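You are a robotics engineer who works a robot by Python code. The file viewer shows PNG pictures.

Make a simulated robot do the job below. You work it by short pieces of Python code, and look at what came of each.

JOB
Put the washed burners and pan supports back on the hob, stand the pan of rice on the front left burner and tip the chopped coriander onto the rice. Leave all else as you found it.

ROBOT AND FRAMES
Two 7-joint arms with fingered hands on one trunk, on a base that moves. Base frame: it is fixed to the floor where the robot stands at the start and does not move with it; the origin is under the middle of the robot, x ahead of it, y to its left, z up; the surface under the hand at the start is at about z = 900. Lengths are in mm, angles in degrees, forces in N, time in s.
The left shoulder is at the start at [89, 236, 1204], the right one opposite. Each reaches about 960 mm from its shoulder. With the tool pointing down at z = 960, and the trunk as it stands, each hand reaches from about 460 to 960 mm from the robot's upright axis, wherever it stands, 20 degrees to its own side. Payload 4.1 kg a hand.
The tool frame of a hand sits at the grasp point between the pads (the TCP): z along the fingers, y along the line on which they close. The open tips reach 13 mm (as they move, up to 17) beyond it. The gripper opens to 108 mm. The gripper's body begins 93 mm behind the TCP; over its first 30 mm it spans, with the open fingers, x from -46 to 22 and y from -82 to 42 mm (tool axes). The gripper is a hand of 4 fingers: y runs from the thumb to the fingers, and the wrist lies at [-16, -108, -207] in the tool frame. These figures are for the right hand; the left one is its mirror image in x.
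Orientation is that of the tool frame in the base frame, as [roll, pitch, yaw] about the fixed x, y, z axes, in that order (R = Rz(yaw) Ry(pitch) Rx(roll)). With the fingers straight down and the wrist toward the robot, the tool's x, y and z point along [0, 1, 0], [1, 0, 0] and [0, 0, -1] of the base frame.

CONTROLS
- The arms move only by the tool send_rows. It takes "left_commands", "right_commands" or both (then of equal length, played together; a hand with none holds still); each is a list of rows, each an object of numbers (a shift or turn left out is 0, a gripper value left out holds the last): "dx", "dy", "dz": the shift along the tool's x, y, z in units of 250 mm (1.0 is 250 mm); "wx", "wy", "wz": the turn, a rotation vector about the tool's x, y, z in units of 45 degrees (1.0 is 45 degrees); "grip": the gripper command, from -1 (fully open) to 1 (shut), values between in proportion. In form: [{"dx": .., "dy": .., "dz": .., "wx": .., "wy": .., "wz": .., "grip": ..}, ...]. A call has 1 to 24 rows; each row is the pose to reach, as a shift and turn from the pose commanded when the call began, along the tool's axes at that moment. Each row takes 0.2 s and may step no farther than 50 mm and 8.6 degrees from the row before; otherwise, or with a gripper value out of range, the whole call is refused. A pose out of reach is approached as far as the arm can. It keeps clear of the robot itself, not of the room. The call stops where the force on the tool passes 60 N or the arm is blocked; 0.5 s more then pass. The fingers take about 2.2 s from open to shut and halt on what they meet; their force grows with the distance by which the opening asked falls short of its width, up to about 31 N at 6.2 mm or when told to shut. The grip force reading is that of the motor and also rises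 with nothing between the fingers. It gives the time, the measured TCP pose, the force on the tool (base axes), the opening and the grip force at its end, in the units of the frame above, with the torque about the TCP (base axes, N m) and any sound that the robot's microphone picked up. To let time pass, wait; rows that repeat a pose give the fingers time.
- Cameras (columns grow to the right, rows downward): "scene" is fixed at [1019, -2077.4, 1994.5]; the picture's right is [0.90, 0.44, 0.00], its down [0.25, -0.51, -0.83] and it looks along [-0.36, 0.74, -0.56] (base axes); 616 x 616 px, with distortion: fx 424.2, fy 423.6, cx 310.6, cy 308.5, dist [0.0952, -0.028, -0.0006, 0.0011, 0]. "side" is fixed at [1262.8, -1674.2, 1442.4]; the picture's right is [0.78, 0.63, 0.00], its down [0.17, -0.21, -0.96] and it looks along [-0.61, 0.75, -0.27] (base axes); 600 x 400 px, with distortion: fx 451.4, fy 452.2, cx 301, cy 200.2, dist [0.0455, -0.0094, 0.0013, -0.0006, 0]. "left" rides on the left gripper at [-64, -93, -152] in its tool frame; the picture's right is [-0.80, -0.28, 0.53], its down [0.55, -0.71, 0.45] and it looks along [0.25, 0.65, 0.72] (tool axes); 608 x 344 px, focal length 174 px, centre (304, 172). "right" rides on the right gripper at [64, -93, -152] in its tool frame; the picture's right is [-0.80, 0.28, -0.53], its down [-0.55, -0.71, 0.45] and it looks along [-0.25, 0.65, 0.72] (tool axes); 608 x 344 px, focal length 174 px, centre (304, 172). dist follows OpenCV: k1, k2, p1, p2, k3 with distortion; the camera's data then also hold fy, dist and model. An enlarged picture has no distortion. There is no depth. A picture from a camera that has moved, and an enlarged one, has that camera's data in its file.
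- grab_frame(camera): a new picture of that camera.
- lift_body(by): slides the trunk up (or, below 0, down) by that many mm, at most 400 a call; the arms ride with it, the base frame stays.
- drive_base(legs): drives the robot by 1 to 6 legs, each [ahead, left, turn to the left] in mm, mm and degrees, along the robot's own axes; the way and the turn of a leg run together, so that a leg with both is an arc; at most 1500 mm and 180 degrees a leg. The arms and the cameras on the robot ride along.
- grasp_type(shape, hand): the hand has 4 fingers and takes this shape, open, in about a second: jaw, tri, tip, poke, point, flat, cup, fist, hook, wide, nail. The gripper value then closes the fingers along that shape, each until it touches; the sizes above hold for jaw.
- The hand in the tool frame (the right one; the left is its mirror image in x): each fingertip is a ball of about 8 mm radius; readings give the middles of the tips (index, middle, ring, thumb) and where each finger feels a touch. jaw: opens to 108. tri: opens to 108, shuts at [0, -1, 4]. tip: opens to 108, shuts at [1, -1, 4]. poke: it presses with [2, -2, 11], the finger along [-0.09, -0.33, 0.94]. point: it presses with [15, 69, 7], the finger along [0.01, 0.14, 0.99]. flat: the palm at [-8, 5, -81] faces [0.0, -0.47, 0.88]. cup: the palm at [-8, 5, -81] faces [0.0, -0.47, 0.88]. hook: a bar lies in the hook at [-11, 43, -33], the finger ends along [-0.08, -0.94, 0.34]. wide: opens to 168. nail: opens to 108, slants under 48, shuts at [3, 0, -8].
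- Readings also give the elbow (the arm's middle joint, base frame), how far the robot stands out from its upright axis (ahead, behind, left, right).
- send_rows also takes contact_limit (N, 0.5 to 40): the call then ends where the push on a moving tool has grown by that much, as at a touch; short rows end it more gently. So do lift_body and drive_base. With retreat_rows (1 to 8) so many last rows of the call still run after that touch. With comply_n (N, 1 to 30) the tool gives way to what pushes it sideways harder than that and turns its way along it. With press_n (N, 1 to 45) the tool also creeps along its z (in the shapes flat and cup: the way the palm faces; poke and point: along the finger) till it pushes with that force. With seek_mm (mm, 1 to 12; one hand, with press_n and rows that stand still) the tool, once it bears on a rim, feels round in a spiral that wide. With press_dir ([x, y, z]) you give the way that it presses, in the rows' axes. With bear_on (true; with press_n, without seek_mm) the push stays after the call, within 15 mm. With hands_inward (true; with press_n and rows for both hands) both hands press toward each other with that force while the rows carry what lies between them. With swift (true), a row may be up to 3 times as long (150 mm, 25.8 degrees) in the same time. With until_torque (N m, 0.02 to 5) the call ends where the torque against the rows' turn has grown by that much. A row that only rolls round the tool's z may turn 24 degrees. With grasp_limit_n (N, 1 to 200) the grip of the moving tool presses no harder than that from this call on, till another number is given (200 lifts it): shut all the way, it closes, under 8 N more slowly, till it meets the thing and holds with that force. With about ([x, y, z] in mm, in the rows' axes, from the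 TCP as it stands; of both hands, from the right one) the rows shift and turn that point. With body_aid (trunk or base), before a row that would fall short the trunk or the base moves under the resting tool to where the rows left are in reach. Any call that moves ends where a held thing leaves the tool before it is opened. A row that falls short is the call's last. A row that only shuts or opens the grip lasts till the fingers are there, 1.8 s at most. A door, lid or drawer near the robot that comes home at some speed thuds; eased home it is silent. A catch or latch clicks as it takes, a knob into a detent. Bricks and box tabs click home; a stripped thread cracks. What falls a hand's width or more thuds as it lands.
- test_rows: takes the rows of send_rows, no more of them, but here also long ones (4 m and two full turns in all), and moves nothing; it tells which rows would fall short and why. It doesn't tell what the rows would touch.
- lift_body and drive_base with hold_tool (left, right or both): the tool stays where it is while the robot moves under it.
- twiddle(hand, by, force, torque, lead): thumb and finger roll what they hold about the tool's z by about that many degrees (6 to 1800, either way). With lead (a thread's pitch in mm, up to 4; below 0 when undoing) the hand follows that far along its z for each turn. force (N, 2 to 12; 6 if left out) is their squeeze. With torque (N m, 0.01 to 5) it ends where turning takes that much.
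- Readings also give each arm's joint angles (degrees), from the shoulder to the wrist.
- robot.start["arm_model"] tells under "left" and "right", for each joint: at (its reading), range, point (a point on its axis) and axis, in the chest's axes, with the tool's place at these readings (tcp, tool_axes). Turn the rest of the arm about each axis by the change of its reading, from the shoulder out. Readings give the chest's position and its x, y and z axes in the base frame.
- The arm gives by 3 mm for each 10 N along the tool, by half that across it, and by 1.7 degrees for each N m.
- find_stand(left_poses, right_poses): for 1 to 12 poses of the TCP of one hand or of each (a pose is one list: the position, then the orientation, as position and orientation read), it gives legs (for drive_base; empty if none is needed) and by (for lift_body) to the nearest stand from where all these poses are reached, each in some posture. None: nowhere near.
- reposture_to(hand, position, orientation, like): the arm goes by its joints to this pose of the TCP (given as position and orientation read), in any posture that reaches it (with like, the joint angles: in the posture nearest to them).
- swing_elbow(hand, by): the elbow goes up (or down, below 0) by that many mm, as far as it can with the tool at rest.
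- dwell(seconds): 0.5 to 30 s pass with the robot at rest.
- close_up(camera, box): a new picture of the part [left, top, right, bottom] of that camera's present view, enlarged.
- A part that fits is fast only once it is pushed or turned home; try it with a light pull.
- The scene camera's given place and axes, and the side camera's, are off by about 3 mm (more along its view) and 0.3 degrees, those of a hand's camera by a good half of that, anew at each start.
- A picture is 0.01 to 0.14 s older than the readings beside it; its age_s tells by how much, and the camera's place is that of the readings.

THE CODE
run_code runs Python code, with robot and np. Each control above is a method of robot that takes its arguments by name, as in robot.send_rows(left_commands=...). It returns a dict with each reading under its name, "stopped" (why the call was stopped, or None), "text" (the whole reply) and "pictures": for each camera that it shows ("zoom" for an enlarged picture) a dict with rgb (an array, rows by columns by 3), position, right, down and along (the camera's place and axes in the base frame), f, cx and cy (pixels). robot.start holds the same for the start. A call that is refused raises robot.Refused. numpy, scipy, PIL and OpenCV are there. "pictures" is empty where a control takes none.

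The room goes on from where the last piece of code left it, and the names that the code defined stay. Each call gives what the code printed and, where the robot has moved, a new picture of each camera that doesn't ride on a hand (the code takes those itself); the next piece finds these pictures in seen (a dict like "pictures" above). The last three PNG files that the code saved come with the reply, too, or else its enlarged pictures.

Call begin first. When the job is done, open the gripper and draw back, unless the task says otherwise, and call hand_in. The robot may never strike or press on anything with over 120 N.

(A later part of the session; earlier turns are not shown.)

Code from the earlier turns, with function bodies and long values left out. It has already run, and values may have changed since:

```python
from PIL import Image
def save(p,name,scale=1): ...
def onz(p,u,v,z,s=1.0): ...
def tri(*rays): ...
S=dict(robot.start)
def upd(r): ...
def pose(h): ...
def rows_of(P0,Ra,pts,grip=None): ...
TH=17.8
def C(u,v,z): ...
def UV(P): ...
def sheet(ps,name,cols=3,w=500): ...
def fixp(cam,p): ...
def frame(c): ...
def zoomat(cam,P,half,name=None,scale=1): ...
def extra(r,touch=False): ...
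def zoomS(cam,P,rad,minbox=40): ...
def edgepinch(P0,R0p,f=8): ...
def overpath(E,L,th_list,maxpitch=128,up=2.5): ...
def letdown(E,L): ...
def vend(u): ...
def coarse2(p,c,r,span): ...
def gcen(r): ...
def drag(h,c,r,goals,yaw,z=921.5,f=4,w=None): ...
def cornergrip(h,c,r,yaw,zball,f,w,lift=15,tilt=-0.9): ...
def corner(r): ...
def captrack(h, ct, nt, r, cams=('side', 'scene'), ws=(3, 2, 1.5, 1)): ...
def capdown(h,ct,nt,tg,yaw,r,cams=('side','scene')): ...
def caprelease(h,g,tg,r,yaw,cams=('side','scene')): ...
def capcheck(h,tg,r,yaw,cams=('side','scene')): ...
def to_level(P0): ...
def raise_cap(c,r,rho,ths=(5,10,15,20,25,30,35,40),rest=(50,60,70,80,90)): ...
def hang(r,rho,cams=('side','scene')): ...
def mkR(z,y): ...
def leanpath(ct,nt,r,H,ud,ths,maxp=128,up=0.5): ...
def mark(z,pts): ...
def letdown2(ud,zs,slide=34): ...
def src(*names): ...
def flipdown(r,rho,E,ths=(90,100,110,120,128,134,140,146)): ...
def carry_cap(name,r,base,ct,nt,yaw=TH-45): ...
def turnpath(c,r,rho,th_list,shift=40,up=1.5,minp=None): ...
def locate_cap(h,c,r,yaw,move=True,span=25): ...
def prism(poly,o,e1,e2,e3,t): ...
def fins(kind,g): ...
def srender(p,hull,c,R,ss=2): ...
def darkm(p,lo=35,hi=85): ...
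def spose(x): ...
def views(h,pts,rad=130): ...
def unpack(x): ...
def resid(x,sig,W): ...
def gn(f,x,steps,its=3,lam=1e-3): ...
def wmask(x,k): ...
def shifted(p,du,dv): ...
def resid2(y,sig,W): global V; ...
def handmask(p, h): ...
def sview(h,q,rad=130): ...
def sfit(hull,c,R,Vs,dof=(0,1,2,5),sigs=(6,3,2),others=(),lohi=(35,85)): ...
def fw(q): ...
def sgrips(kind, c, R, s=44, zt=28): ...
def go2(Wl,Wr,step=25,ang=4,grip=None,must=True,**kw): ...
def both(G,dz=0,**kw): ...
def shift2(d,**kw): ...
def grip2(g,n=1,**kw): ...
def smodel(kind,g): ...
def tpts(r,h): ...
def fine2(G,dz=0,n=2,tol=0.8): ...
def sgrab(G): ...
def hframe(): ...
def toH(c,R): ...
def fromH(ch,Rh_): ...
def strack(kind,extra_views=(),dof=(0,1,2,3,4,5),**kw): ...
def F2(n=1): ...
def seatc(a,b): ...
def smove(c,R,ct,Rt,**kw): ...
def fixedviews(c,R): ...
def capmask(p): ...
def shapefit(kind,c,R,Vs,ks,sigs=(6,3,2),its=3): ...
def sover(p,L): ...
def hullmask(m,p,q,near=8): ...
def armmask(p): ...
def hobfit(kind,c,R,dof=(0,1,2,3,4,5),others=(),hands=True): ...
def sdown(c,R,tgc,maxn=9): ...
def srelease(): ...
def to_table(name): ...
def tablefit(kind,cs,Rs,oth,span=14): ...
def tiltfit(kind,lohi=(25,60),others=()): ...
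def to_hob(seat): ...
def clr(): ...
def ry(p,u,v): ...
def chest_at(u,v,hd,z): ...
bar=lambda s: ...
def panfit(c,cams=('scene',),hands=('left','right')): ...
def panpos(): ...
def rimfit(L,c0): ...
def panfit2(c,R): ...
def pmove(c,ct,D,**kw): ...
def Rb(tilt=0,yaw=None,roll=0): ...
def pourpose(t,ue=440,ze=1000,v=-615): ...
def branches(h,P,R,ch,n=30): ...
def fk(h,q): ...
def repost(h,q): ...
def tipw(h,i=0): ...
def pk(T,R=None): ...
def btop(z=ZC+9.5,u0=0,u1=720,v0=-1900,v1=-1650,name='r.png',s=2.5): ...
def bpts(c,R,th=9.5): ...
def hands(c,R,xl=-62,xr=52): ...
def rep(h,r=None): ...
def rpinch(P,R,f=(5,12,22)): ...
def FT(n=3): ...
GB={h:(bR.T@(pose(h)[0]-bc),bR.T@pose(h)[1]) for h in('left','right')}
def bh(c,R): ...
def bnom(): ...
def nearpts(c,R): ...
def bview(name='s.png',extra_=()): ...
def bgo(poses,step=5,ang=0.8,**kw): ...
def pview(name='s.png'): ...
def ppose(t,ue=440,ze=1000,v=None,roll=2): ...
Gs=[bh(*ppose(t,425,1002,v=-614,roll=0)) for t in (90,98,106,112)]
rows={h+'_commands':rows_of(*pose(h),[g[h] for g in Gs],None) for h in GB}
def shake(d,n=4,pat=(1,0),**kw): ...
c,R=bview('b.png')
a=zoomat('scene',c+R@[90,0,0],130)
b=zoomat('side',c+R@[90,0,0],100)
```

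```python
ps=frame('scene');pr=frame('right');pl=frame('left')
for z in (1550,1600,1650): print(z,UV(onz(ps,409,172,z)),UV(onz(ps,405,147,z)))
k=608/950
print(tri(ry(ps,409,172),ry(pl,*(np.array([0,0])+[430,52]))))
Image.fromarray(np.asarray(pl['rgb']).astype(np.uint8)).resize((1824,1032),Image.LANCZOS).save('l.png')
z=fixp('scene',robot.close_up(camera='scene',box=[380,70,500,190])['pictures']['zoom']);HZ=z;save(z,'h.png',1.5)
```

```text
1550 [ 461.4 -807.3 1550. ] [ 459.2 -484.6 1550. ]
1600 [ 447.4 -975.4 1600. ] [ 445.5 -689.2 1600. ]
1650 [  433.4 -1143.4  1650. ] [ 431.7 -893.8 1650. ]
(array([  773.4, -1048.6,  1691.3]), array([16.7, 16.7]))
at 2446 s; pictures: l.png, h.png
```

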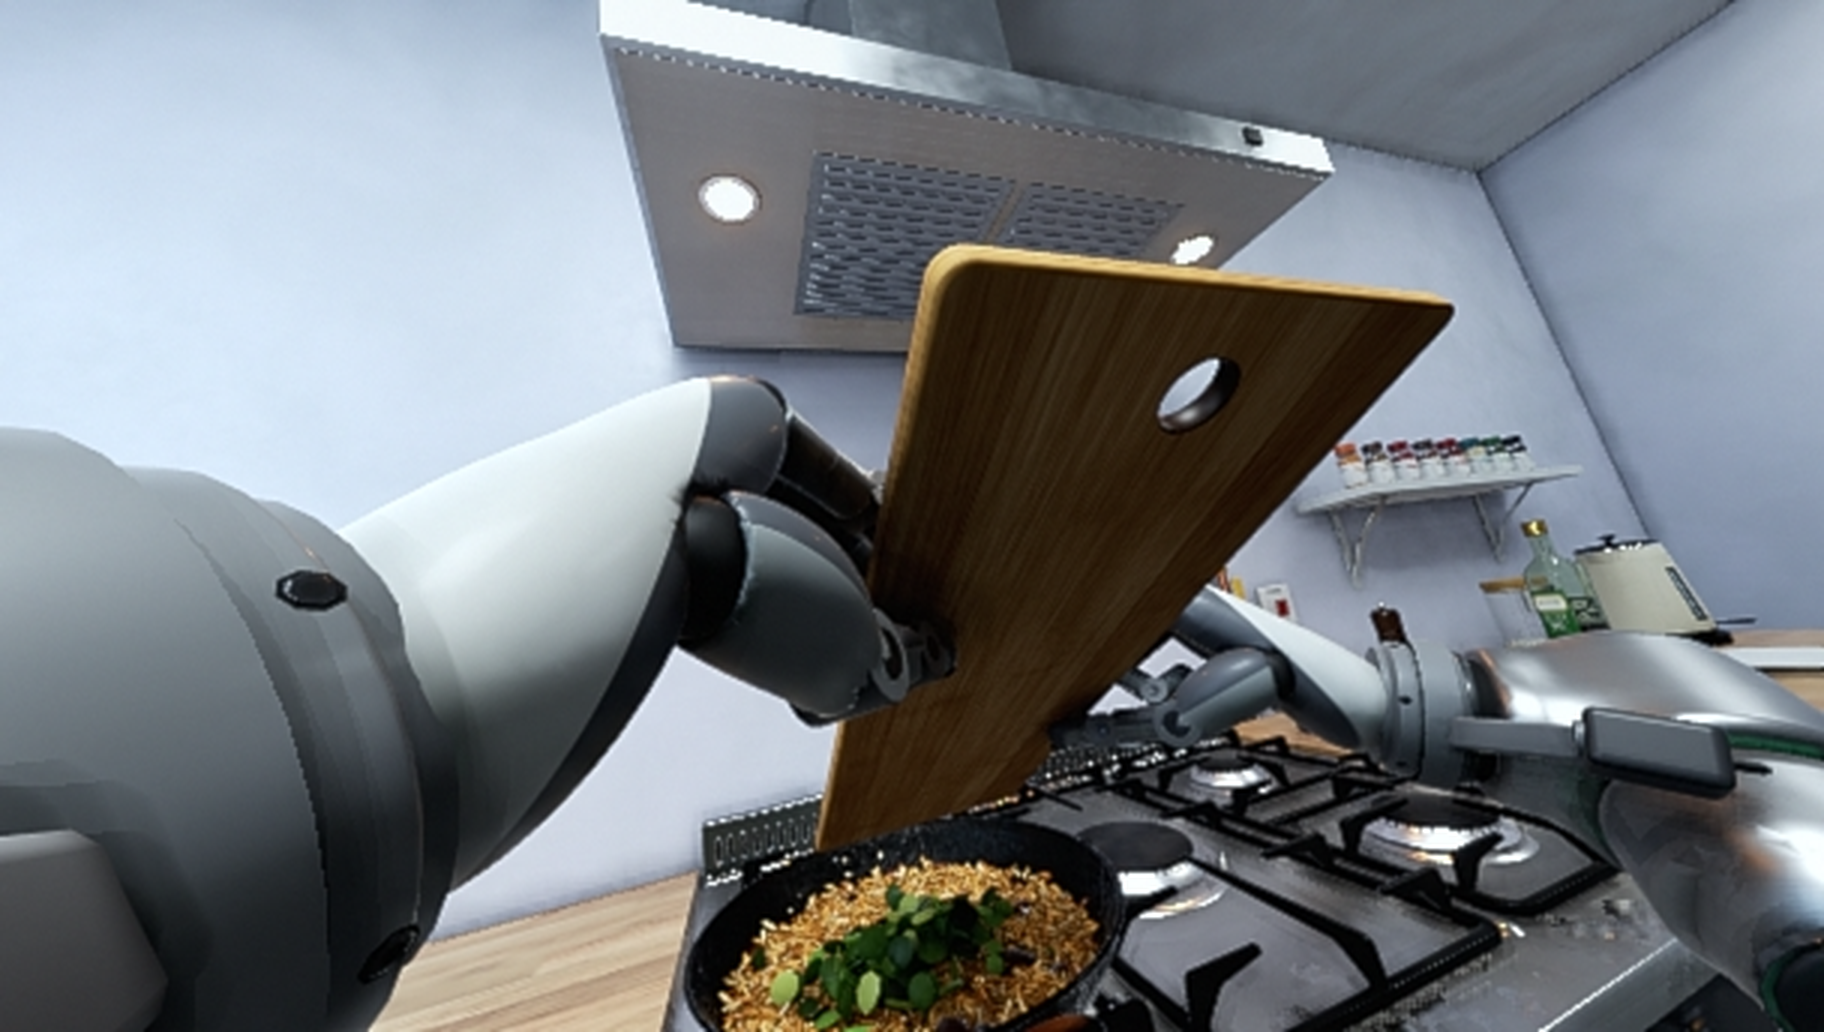

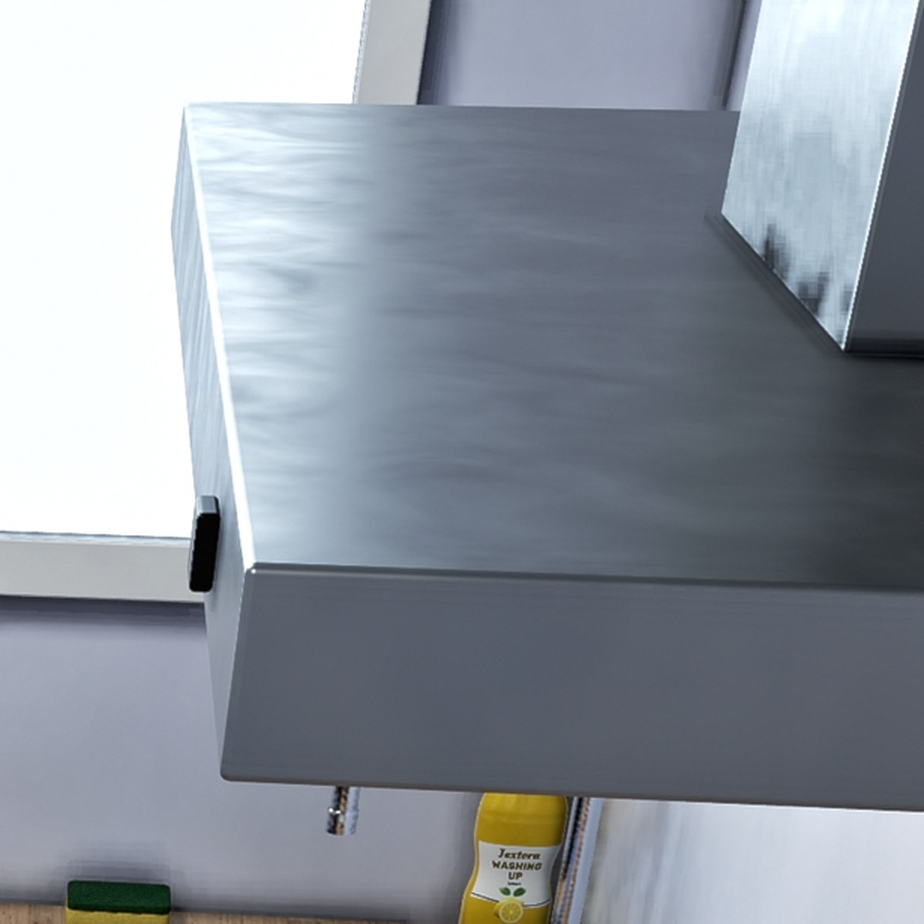

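```python
P_,e=tri(ry(ps,409,171),ry(pl,1333/3,173/3));print('hood corner',UV(P_),e)
assert P_[2]>1620
grip2(1,n=1,grasp_limit_n=30)
# the board has crept ~7 mm toward its far end
for h in GB: GB[h]=(GB[h][0]+np.array([-7,0,0]),GB[h][1])
bgo([ppose(50,445,1030,v=-614,roll=0),ppose(75,440,1022,v=-616,roll=0),ppose(92,440,1020,v=-618,roll=0)],step=10,ang=2.5)
print([S[h+'_grip_force'] for h in GB])
shake(C(-30,0,75.),3,swift=True)
robot.dwell(seconds=0.5)
pview();print([S[h+'_grip_width'] for h in GB])
c,R=bview('b.png',extra_=[zoomat('side',C(430,-600,1110),130)])
```

```text
hood corner [  417.6 -1334.8  1708.4] [0.7 0.7]
[29.8, 29.7]
far edge [ 440.5 -621.7 1019.5] ypr [-136.7   88.3 -137.4] [[63, 18, -7, 73, 49, -78, 45], [61, 34, -47, 75, 67, -41, 62]] [[-0.5, 0.6, -0.5], [0.2, -0.6, -1.5]]
[0.4, 0.2]
board [ 444.6 -617.9 1209.5] ypr [-136.7   88.3 -137.4]
at 2457 s; pictures: scene, side, s.png, b.png
```

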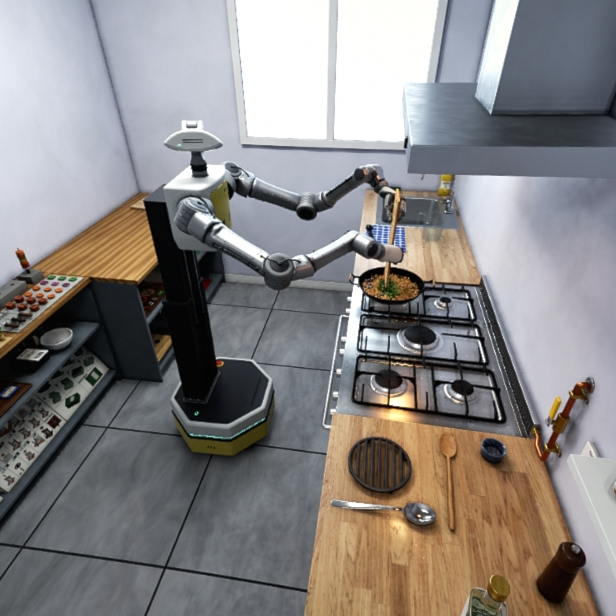

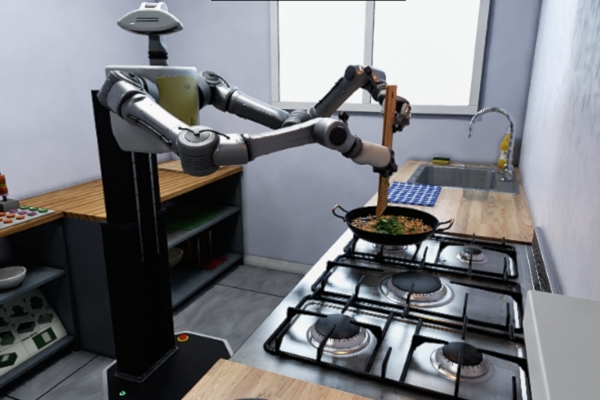

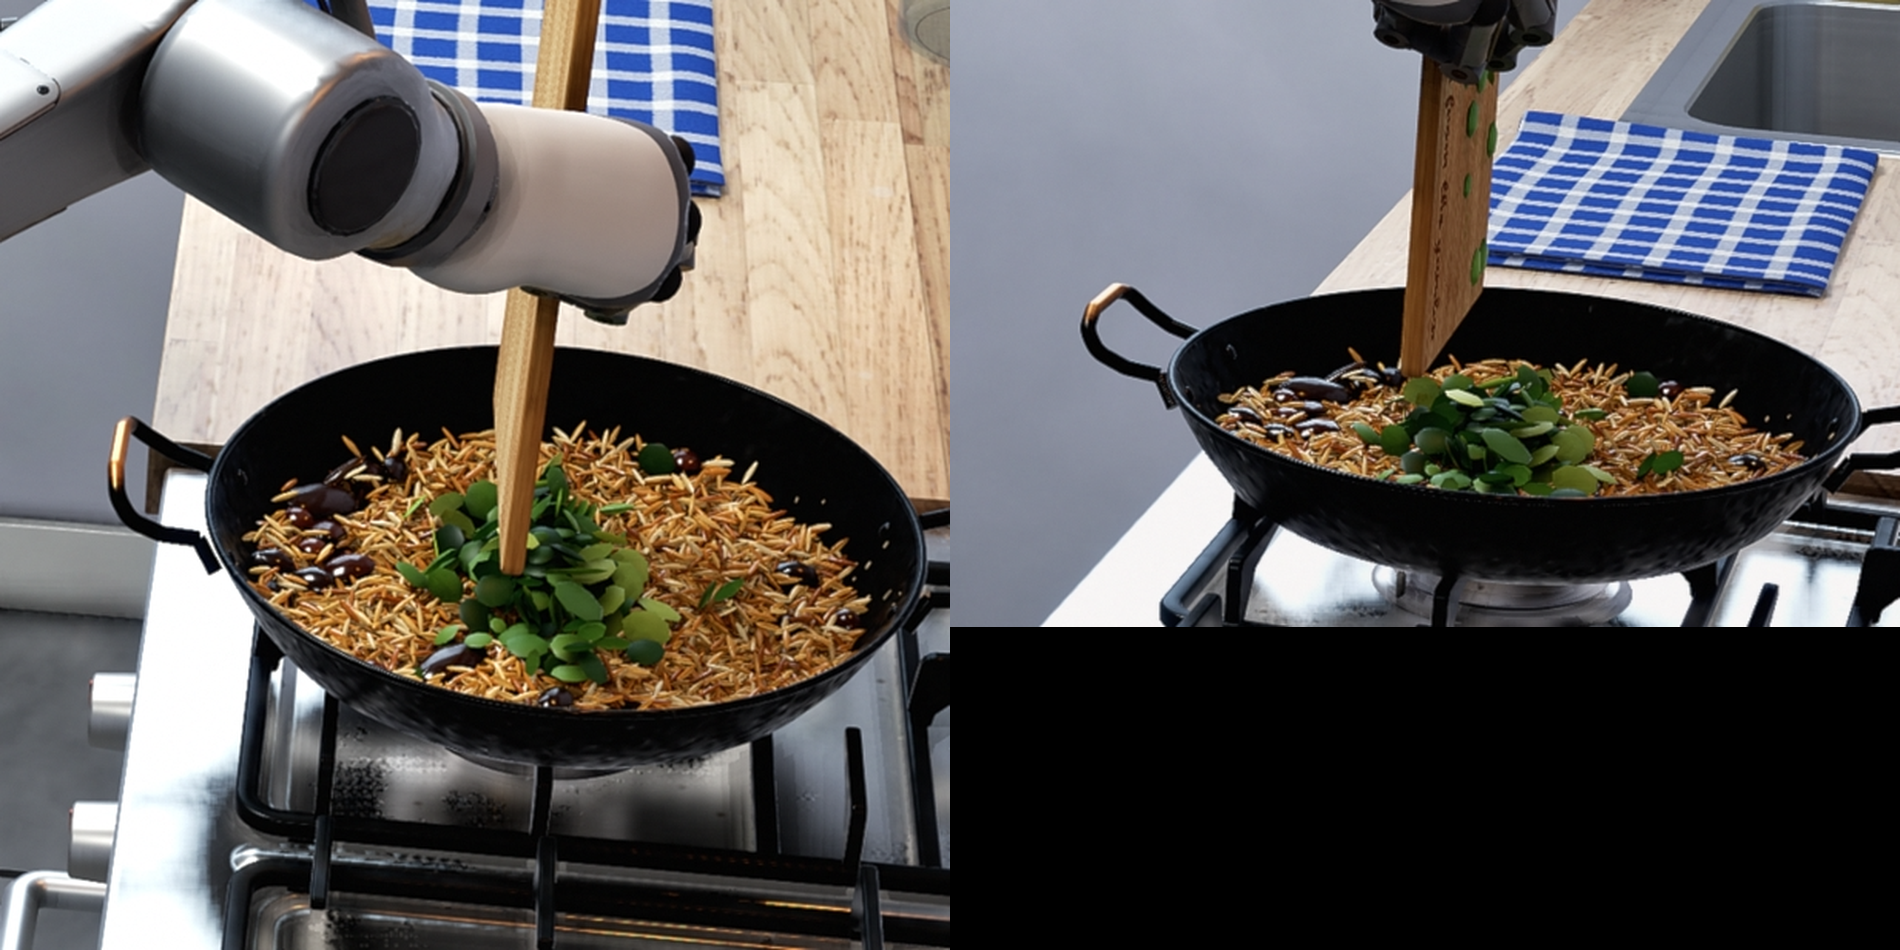

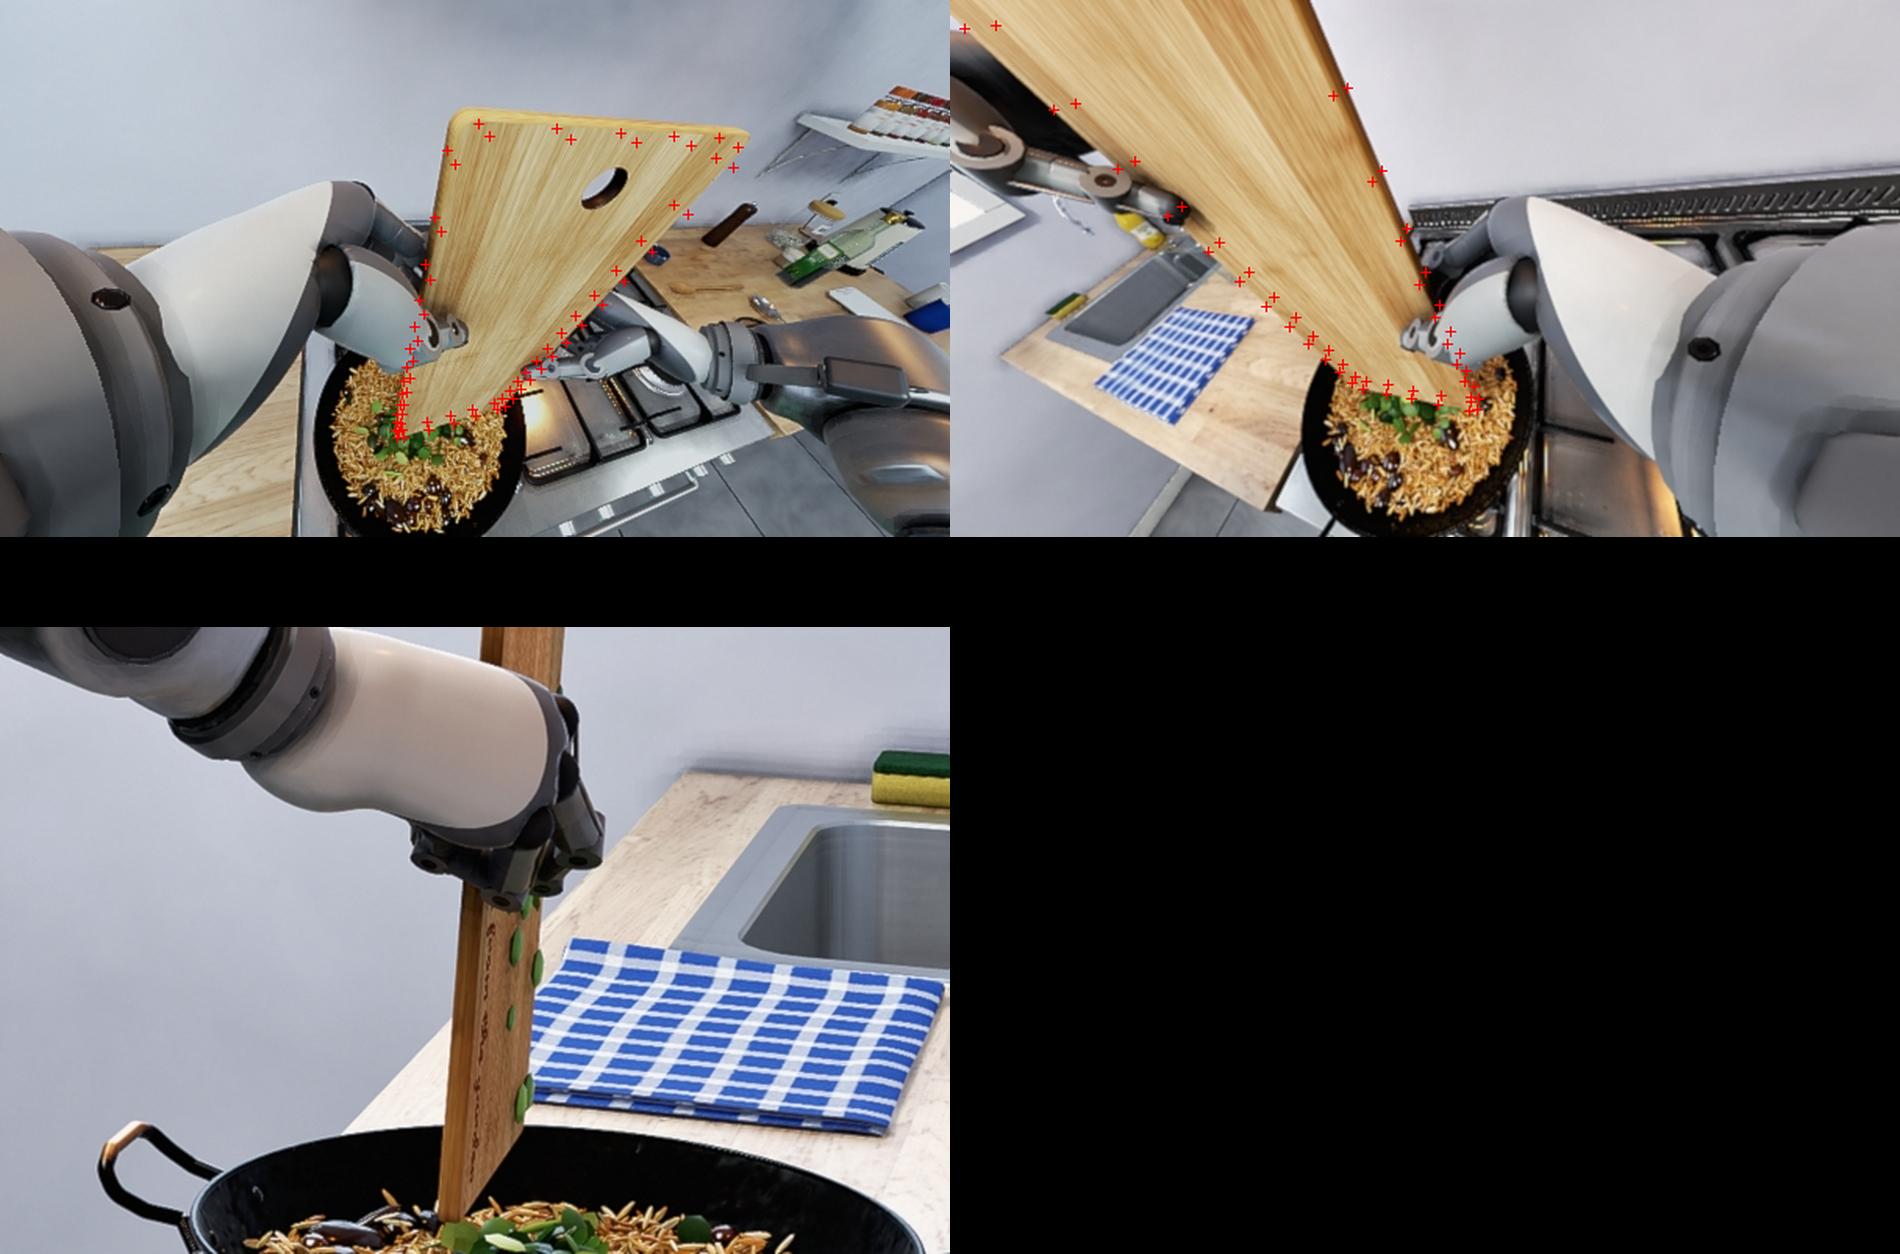

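```python
bgo([ppose(93,445,1028,v=-620,roll=0)],step=10,ang=2.5)
r=shake(C(-45,0,125.),2,pat=(0.5,1,1,0,0),swift=True)
robot.dwell(seconds=0.5)
pview();print([S[h+'_grip_width'] for h in GB])
c,R=bview('b.png',extra_=[zoomat('side',C(430,-600,1110),130)])
```

```text
far edge [ 450.9 -611.3 1030.1] ypr [131.6  86.3 131.1] [[68, 18, -7, 65, 49, -77, 43], [64, 32, -47, 70, 71, -43, 59]] [[0.0, -1.6, -4.5], [-0.2, 1.7, 0.5]]
[0.0, 0.2]
board [ 459.  -620.4 1219.7] ypr [131.6  86.3 131.1]
at 2463 s; pictures: scene, side, s.png, b.png
```

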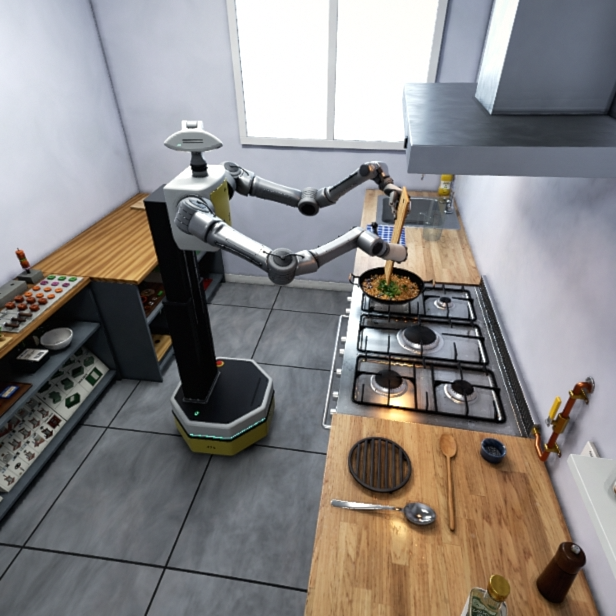

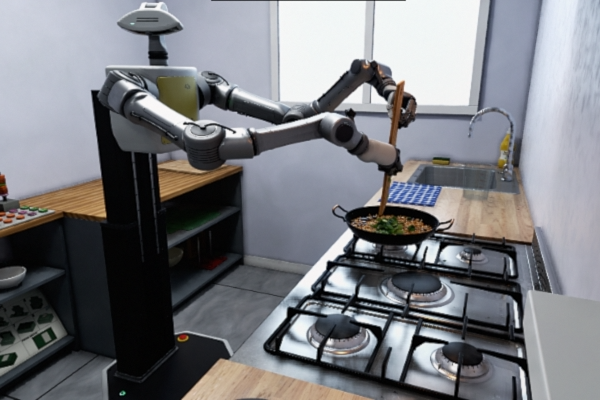

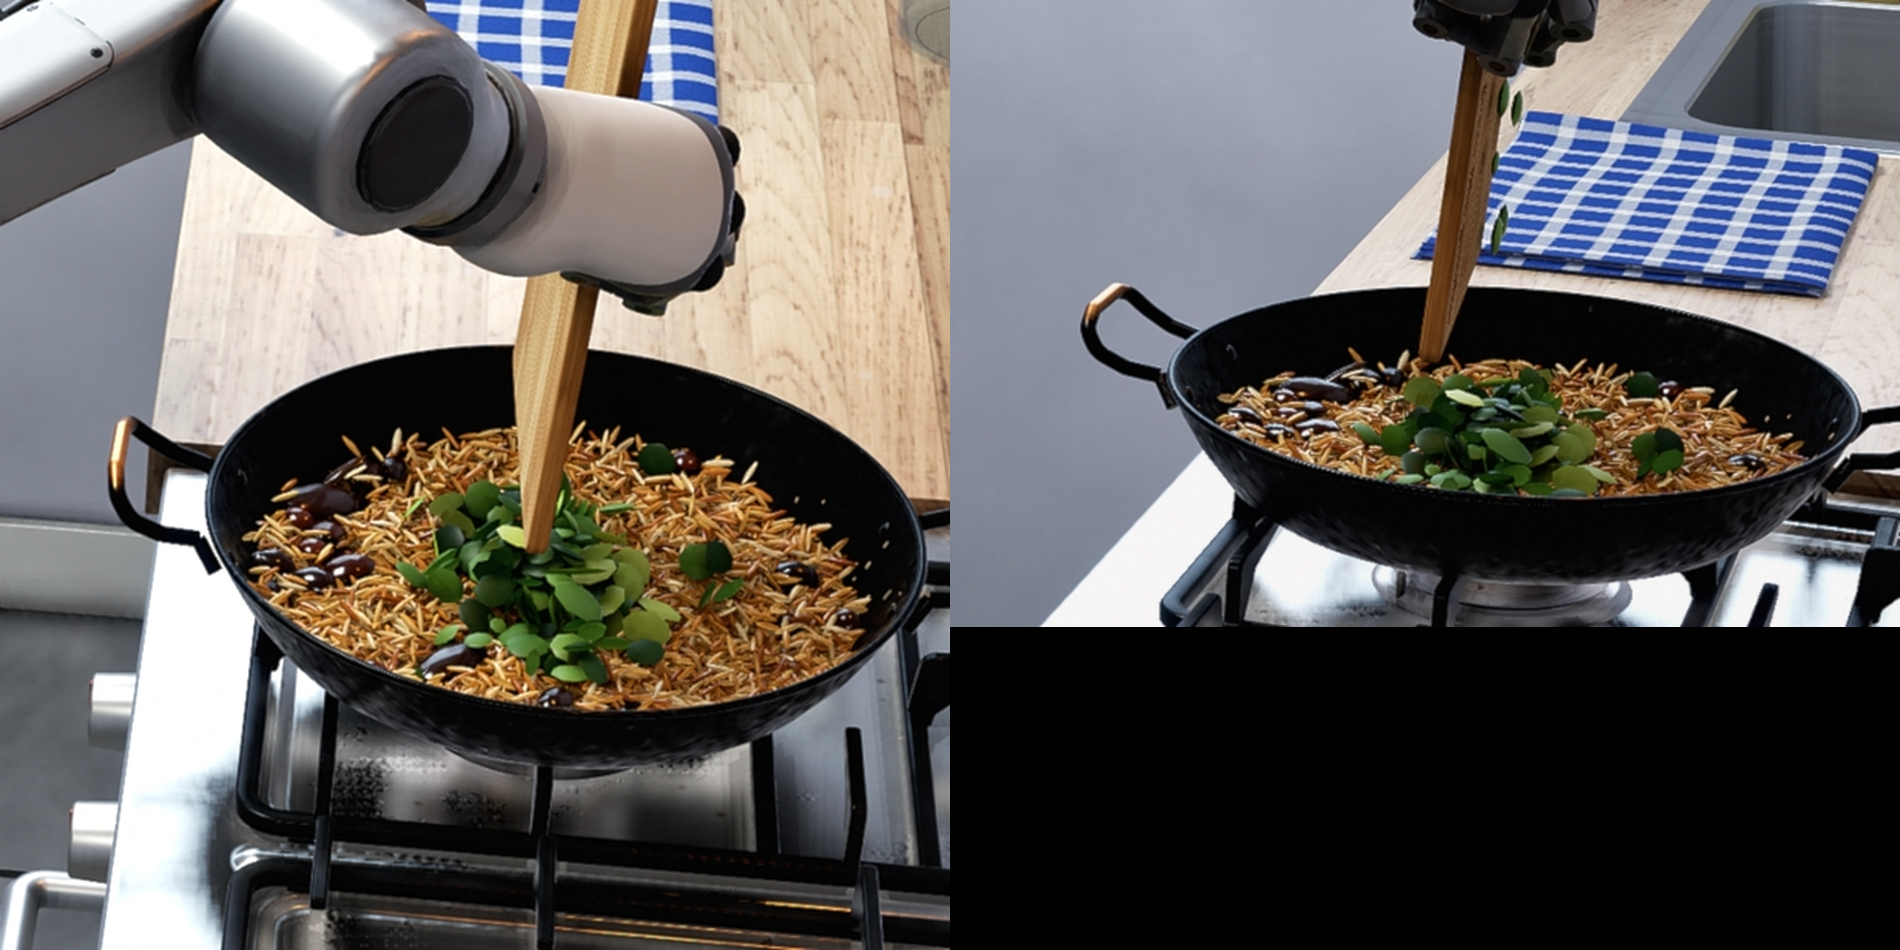

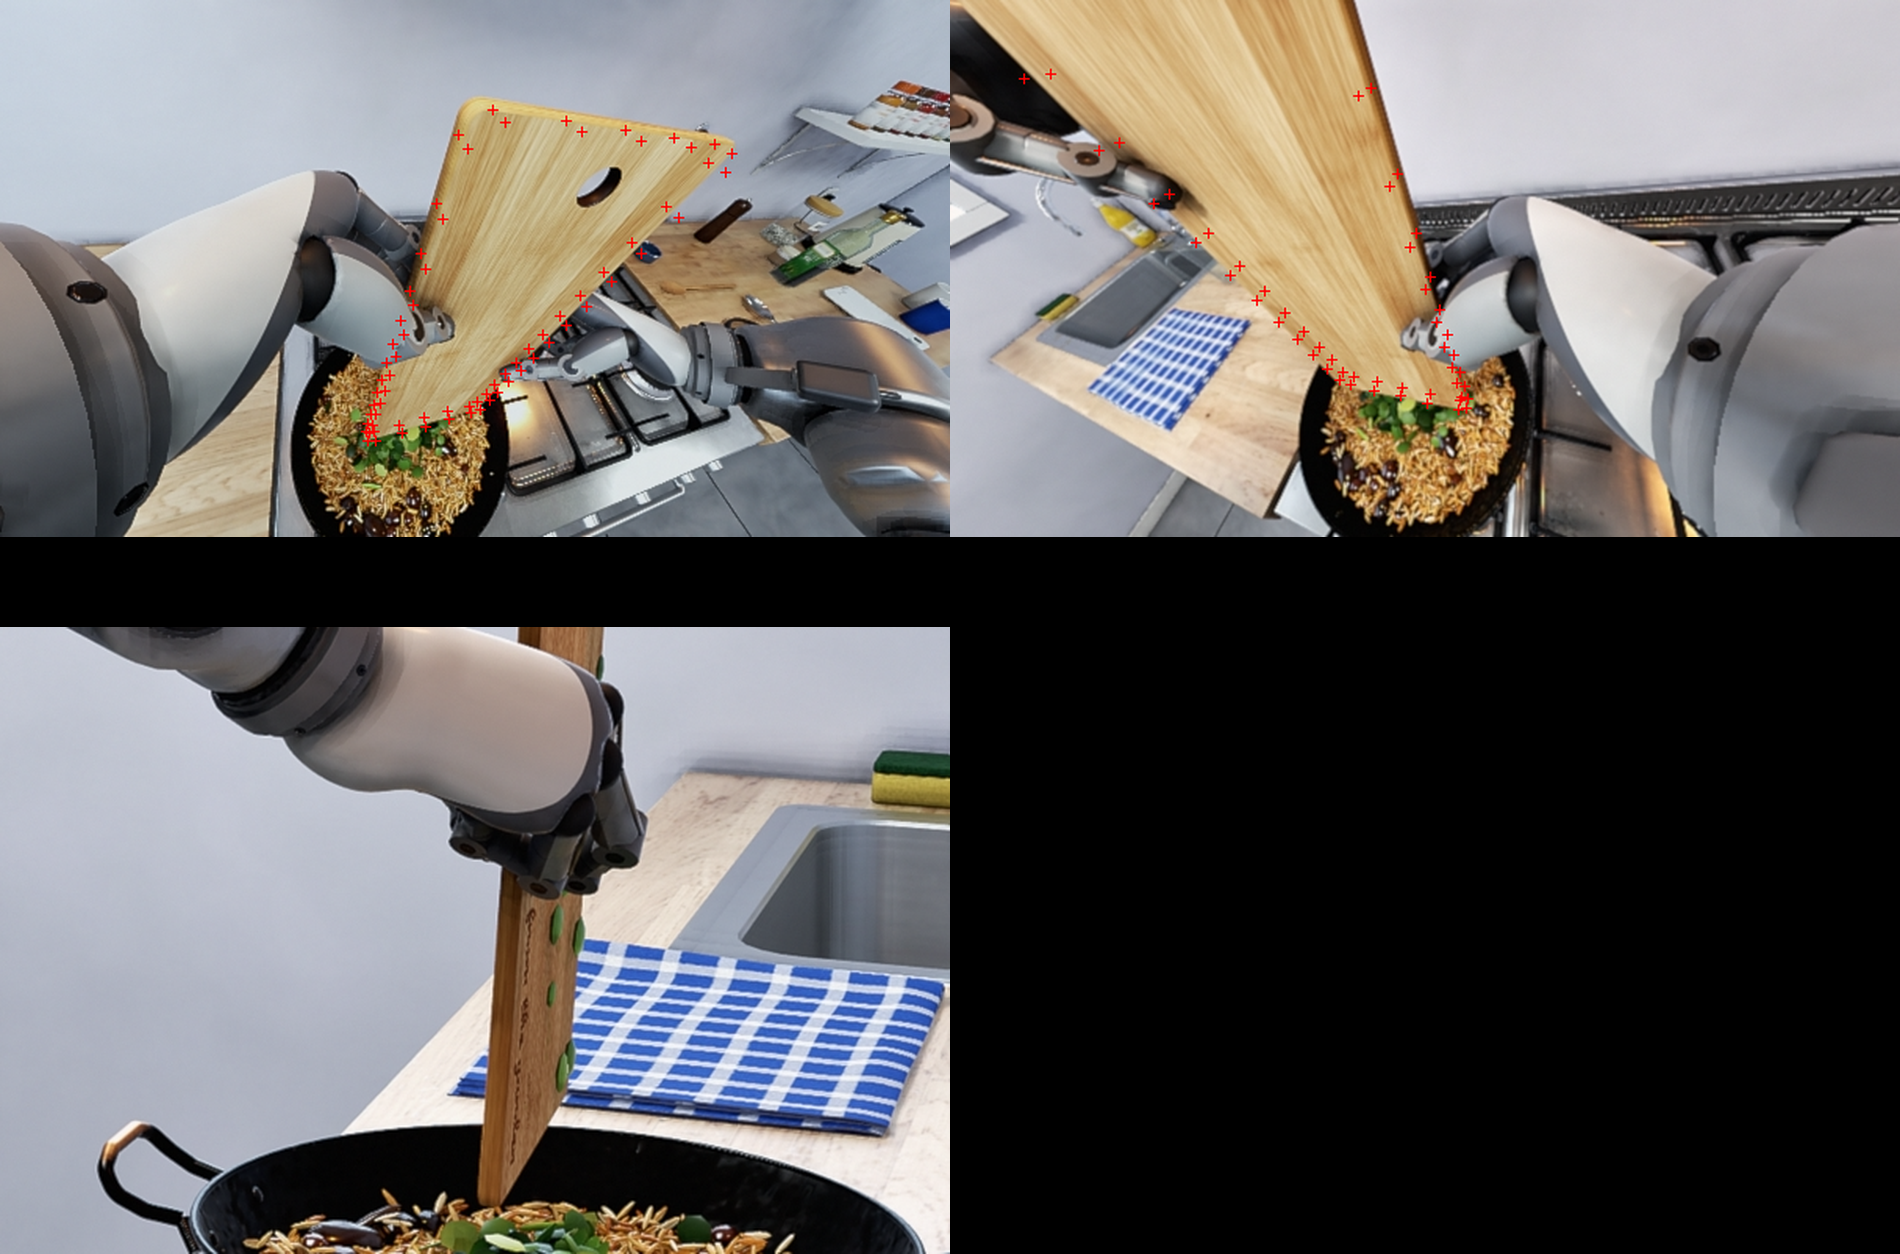

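```python
bgo([ppose(70,440,1025,v=-612,roll=0),ppose(50,445,1030,v=-612,roll=0),ppose(25,450,1060,v=-612,roll=0)],step=10,ang=2.5)
c,R=bview('b.png')
a=zoomat('scene',c+R@[90,0,0],130);b=zoomat('side',c+R@[90,0,0],100)
sheet([a,b],'s.png',2,950)
sheet([zoomat('scene',C(560,-650,930),330),zoomat('side',C(560,-650,930),220)],'p.png',2,980);print([S[h+'_grip_width'] for h in GB])
```

```text
board [ 273.9 -610.9 1138.3] ypr [-2.7 24.5 -1.5]
[0.9, 0.2]
at 2477 s; pictures: scene, side, b.png, s.png, p.png
```

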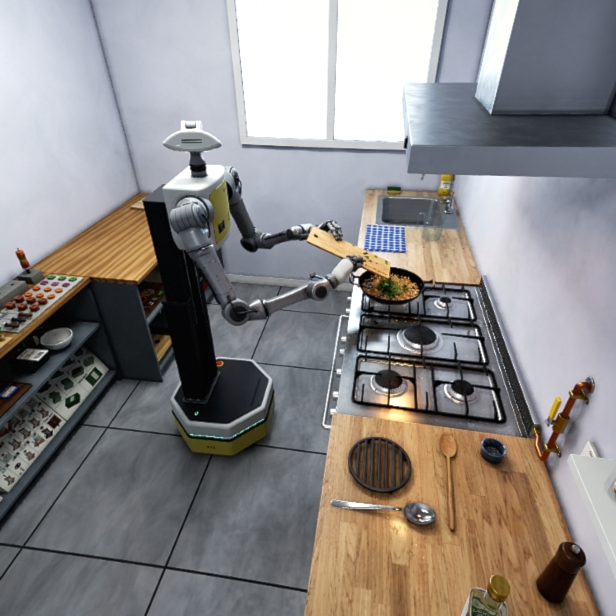

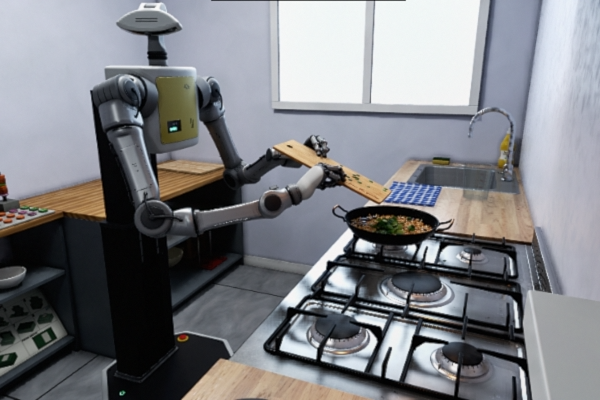

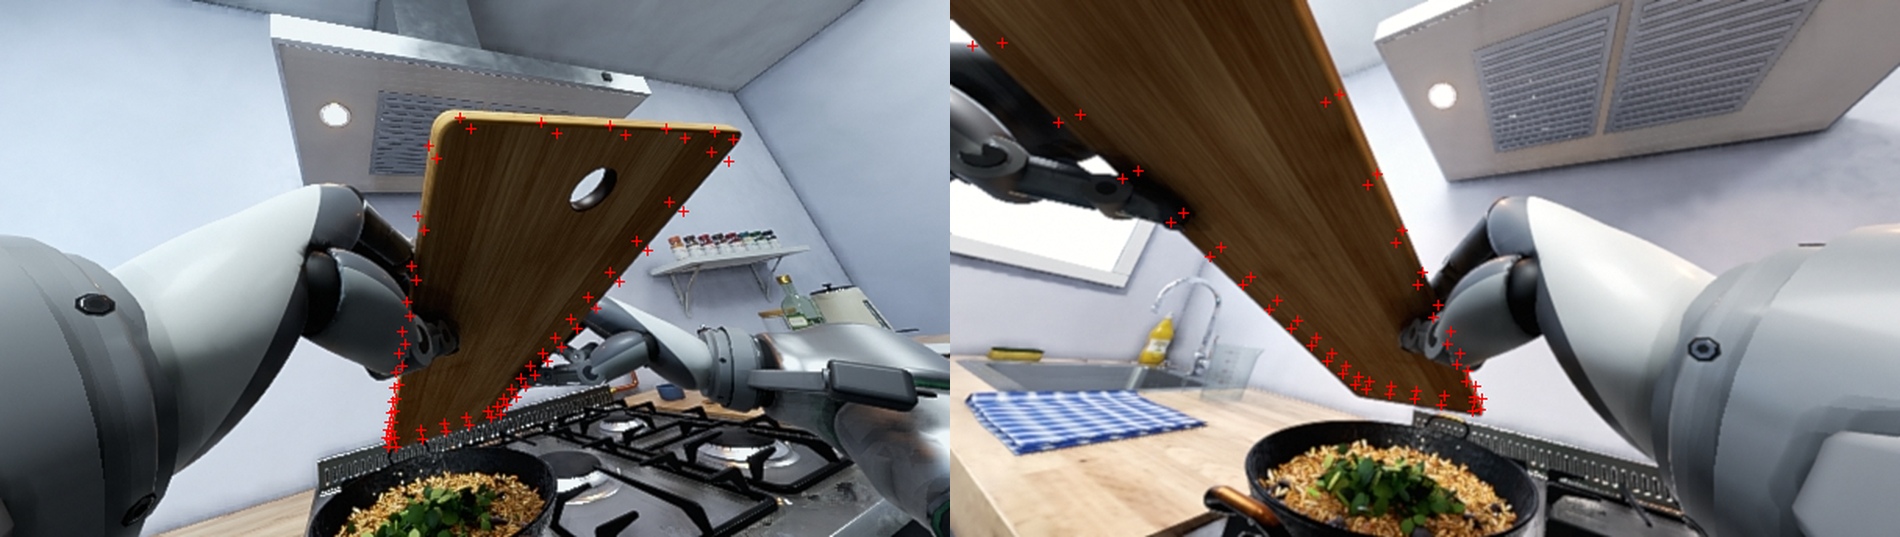

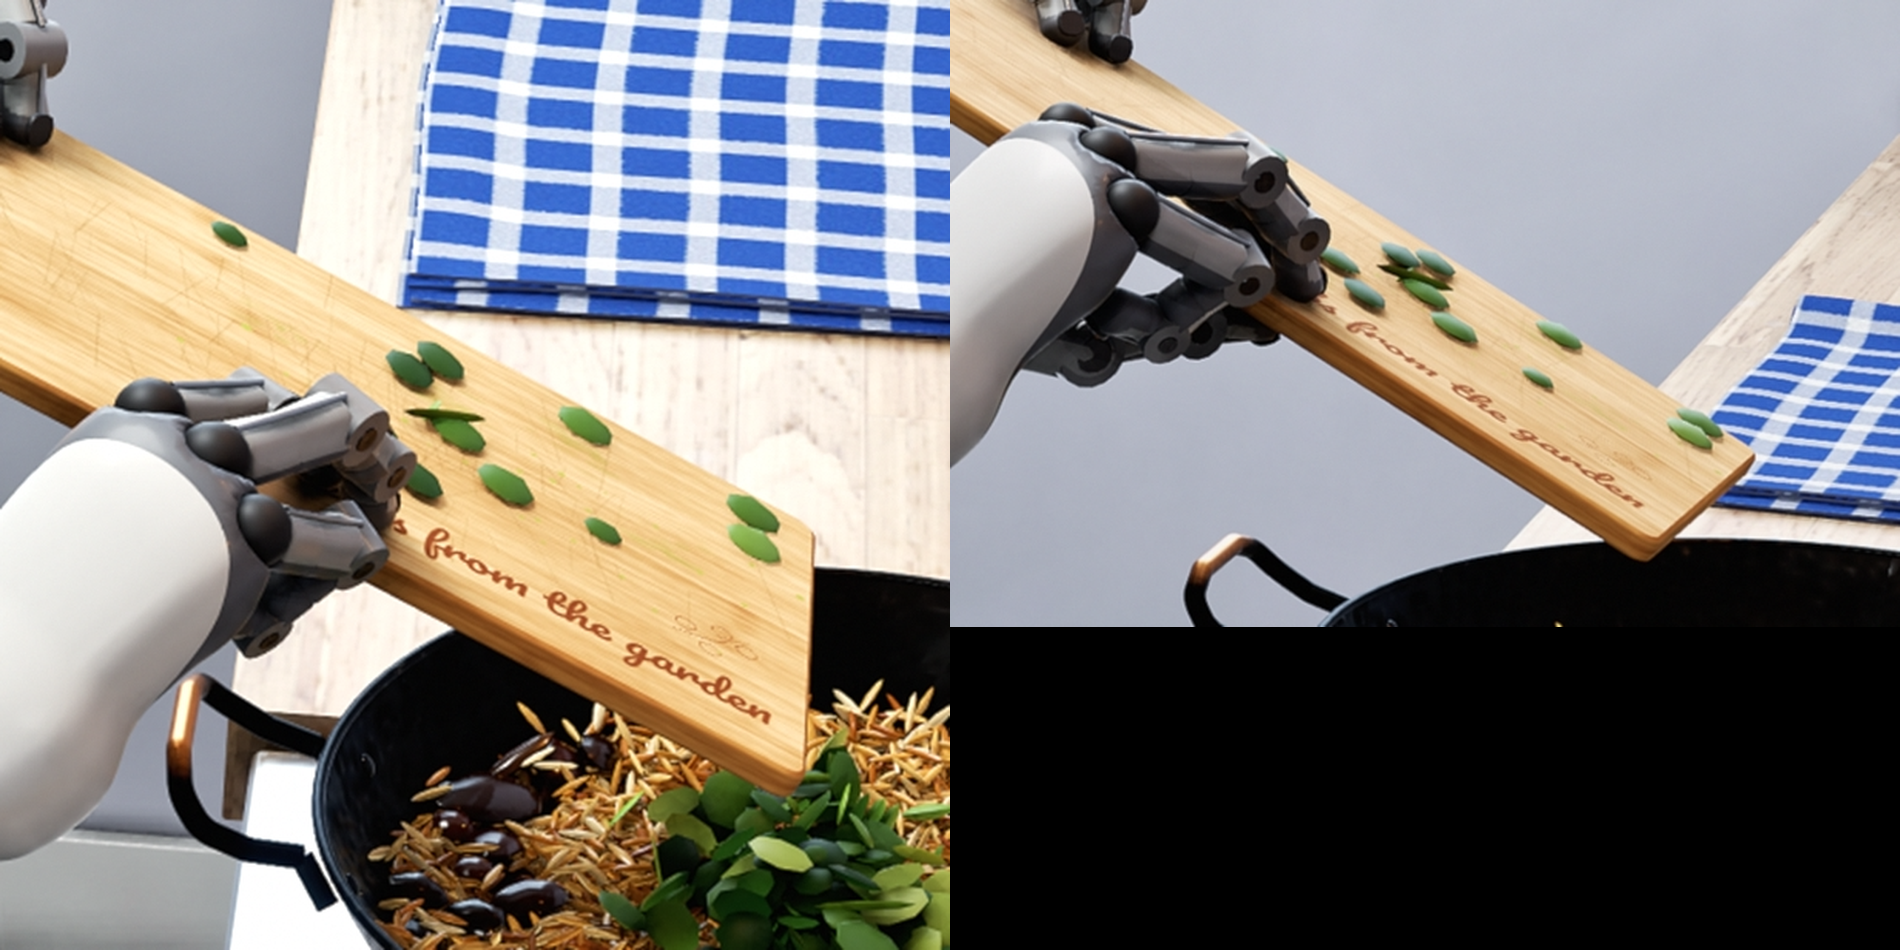

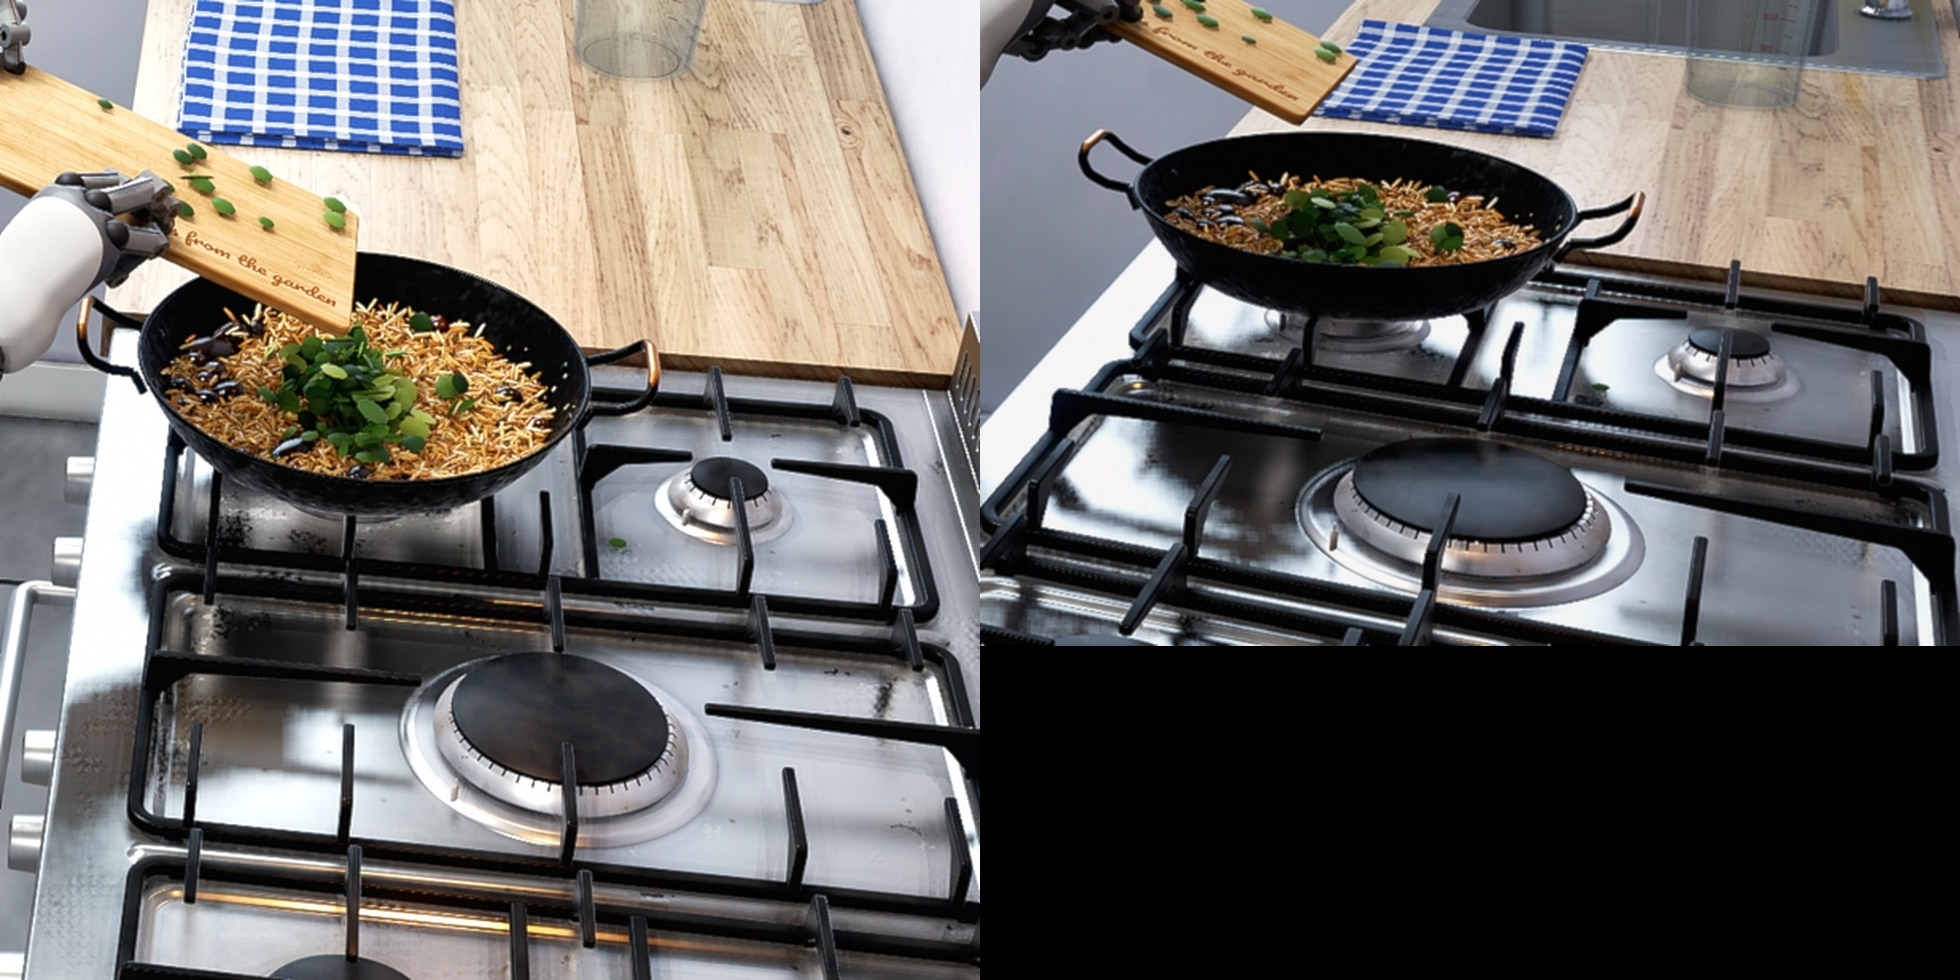

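```python
def rest(dz,t=4,v=-605,Xb=35):
    R=Rb(t,TH,0);return C(282,v,1014.5+dz)-R@[Xb,0,-4.75],R
grip2(1,n=1,grasp_limit_n=24)
bgo([rest(45,12),rest(18)],step=6,ang=1.5);fine2(bh(*rest(18)))
FT(1)
c,R=bview('b.png')
hb=C(282,-595,1010)
sheet([mark(z,list(bpts(c,R))+[C(282,v,1010) for v in(-620,-595,-570)]) for z in(zoomS('left',hb,70),zoomS('right',hb,70),zoomat('side',hb+C(40,0,0),90),zoomat('scene',hb+C(40,0,0),130))],'s.png',2,950)
```

```text
left [ 178.9 -549.5 1044.7] F [2.74, -2.37, -1.27] T [-0.025, -0.029, 0.005] gf 24.4 w 1.2
right [ 294.3 -662.8 1036. ] F [-2.74, 2.46, -2.28] T [-0.008, -0.008, 0.055] gf 23.9 w 0.2
board [ 247.3 -604.  1039. ] ypr [-0.4  3.9  0.2]
at 2489 s; pictures: scene, side, b.png, s.png
```

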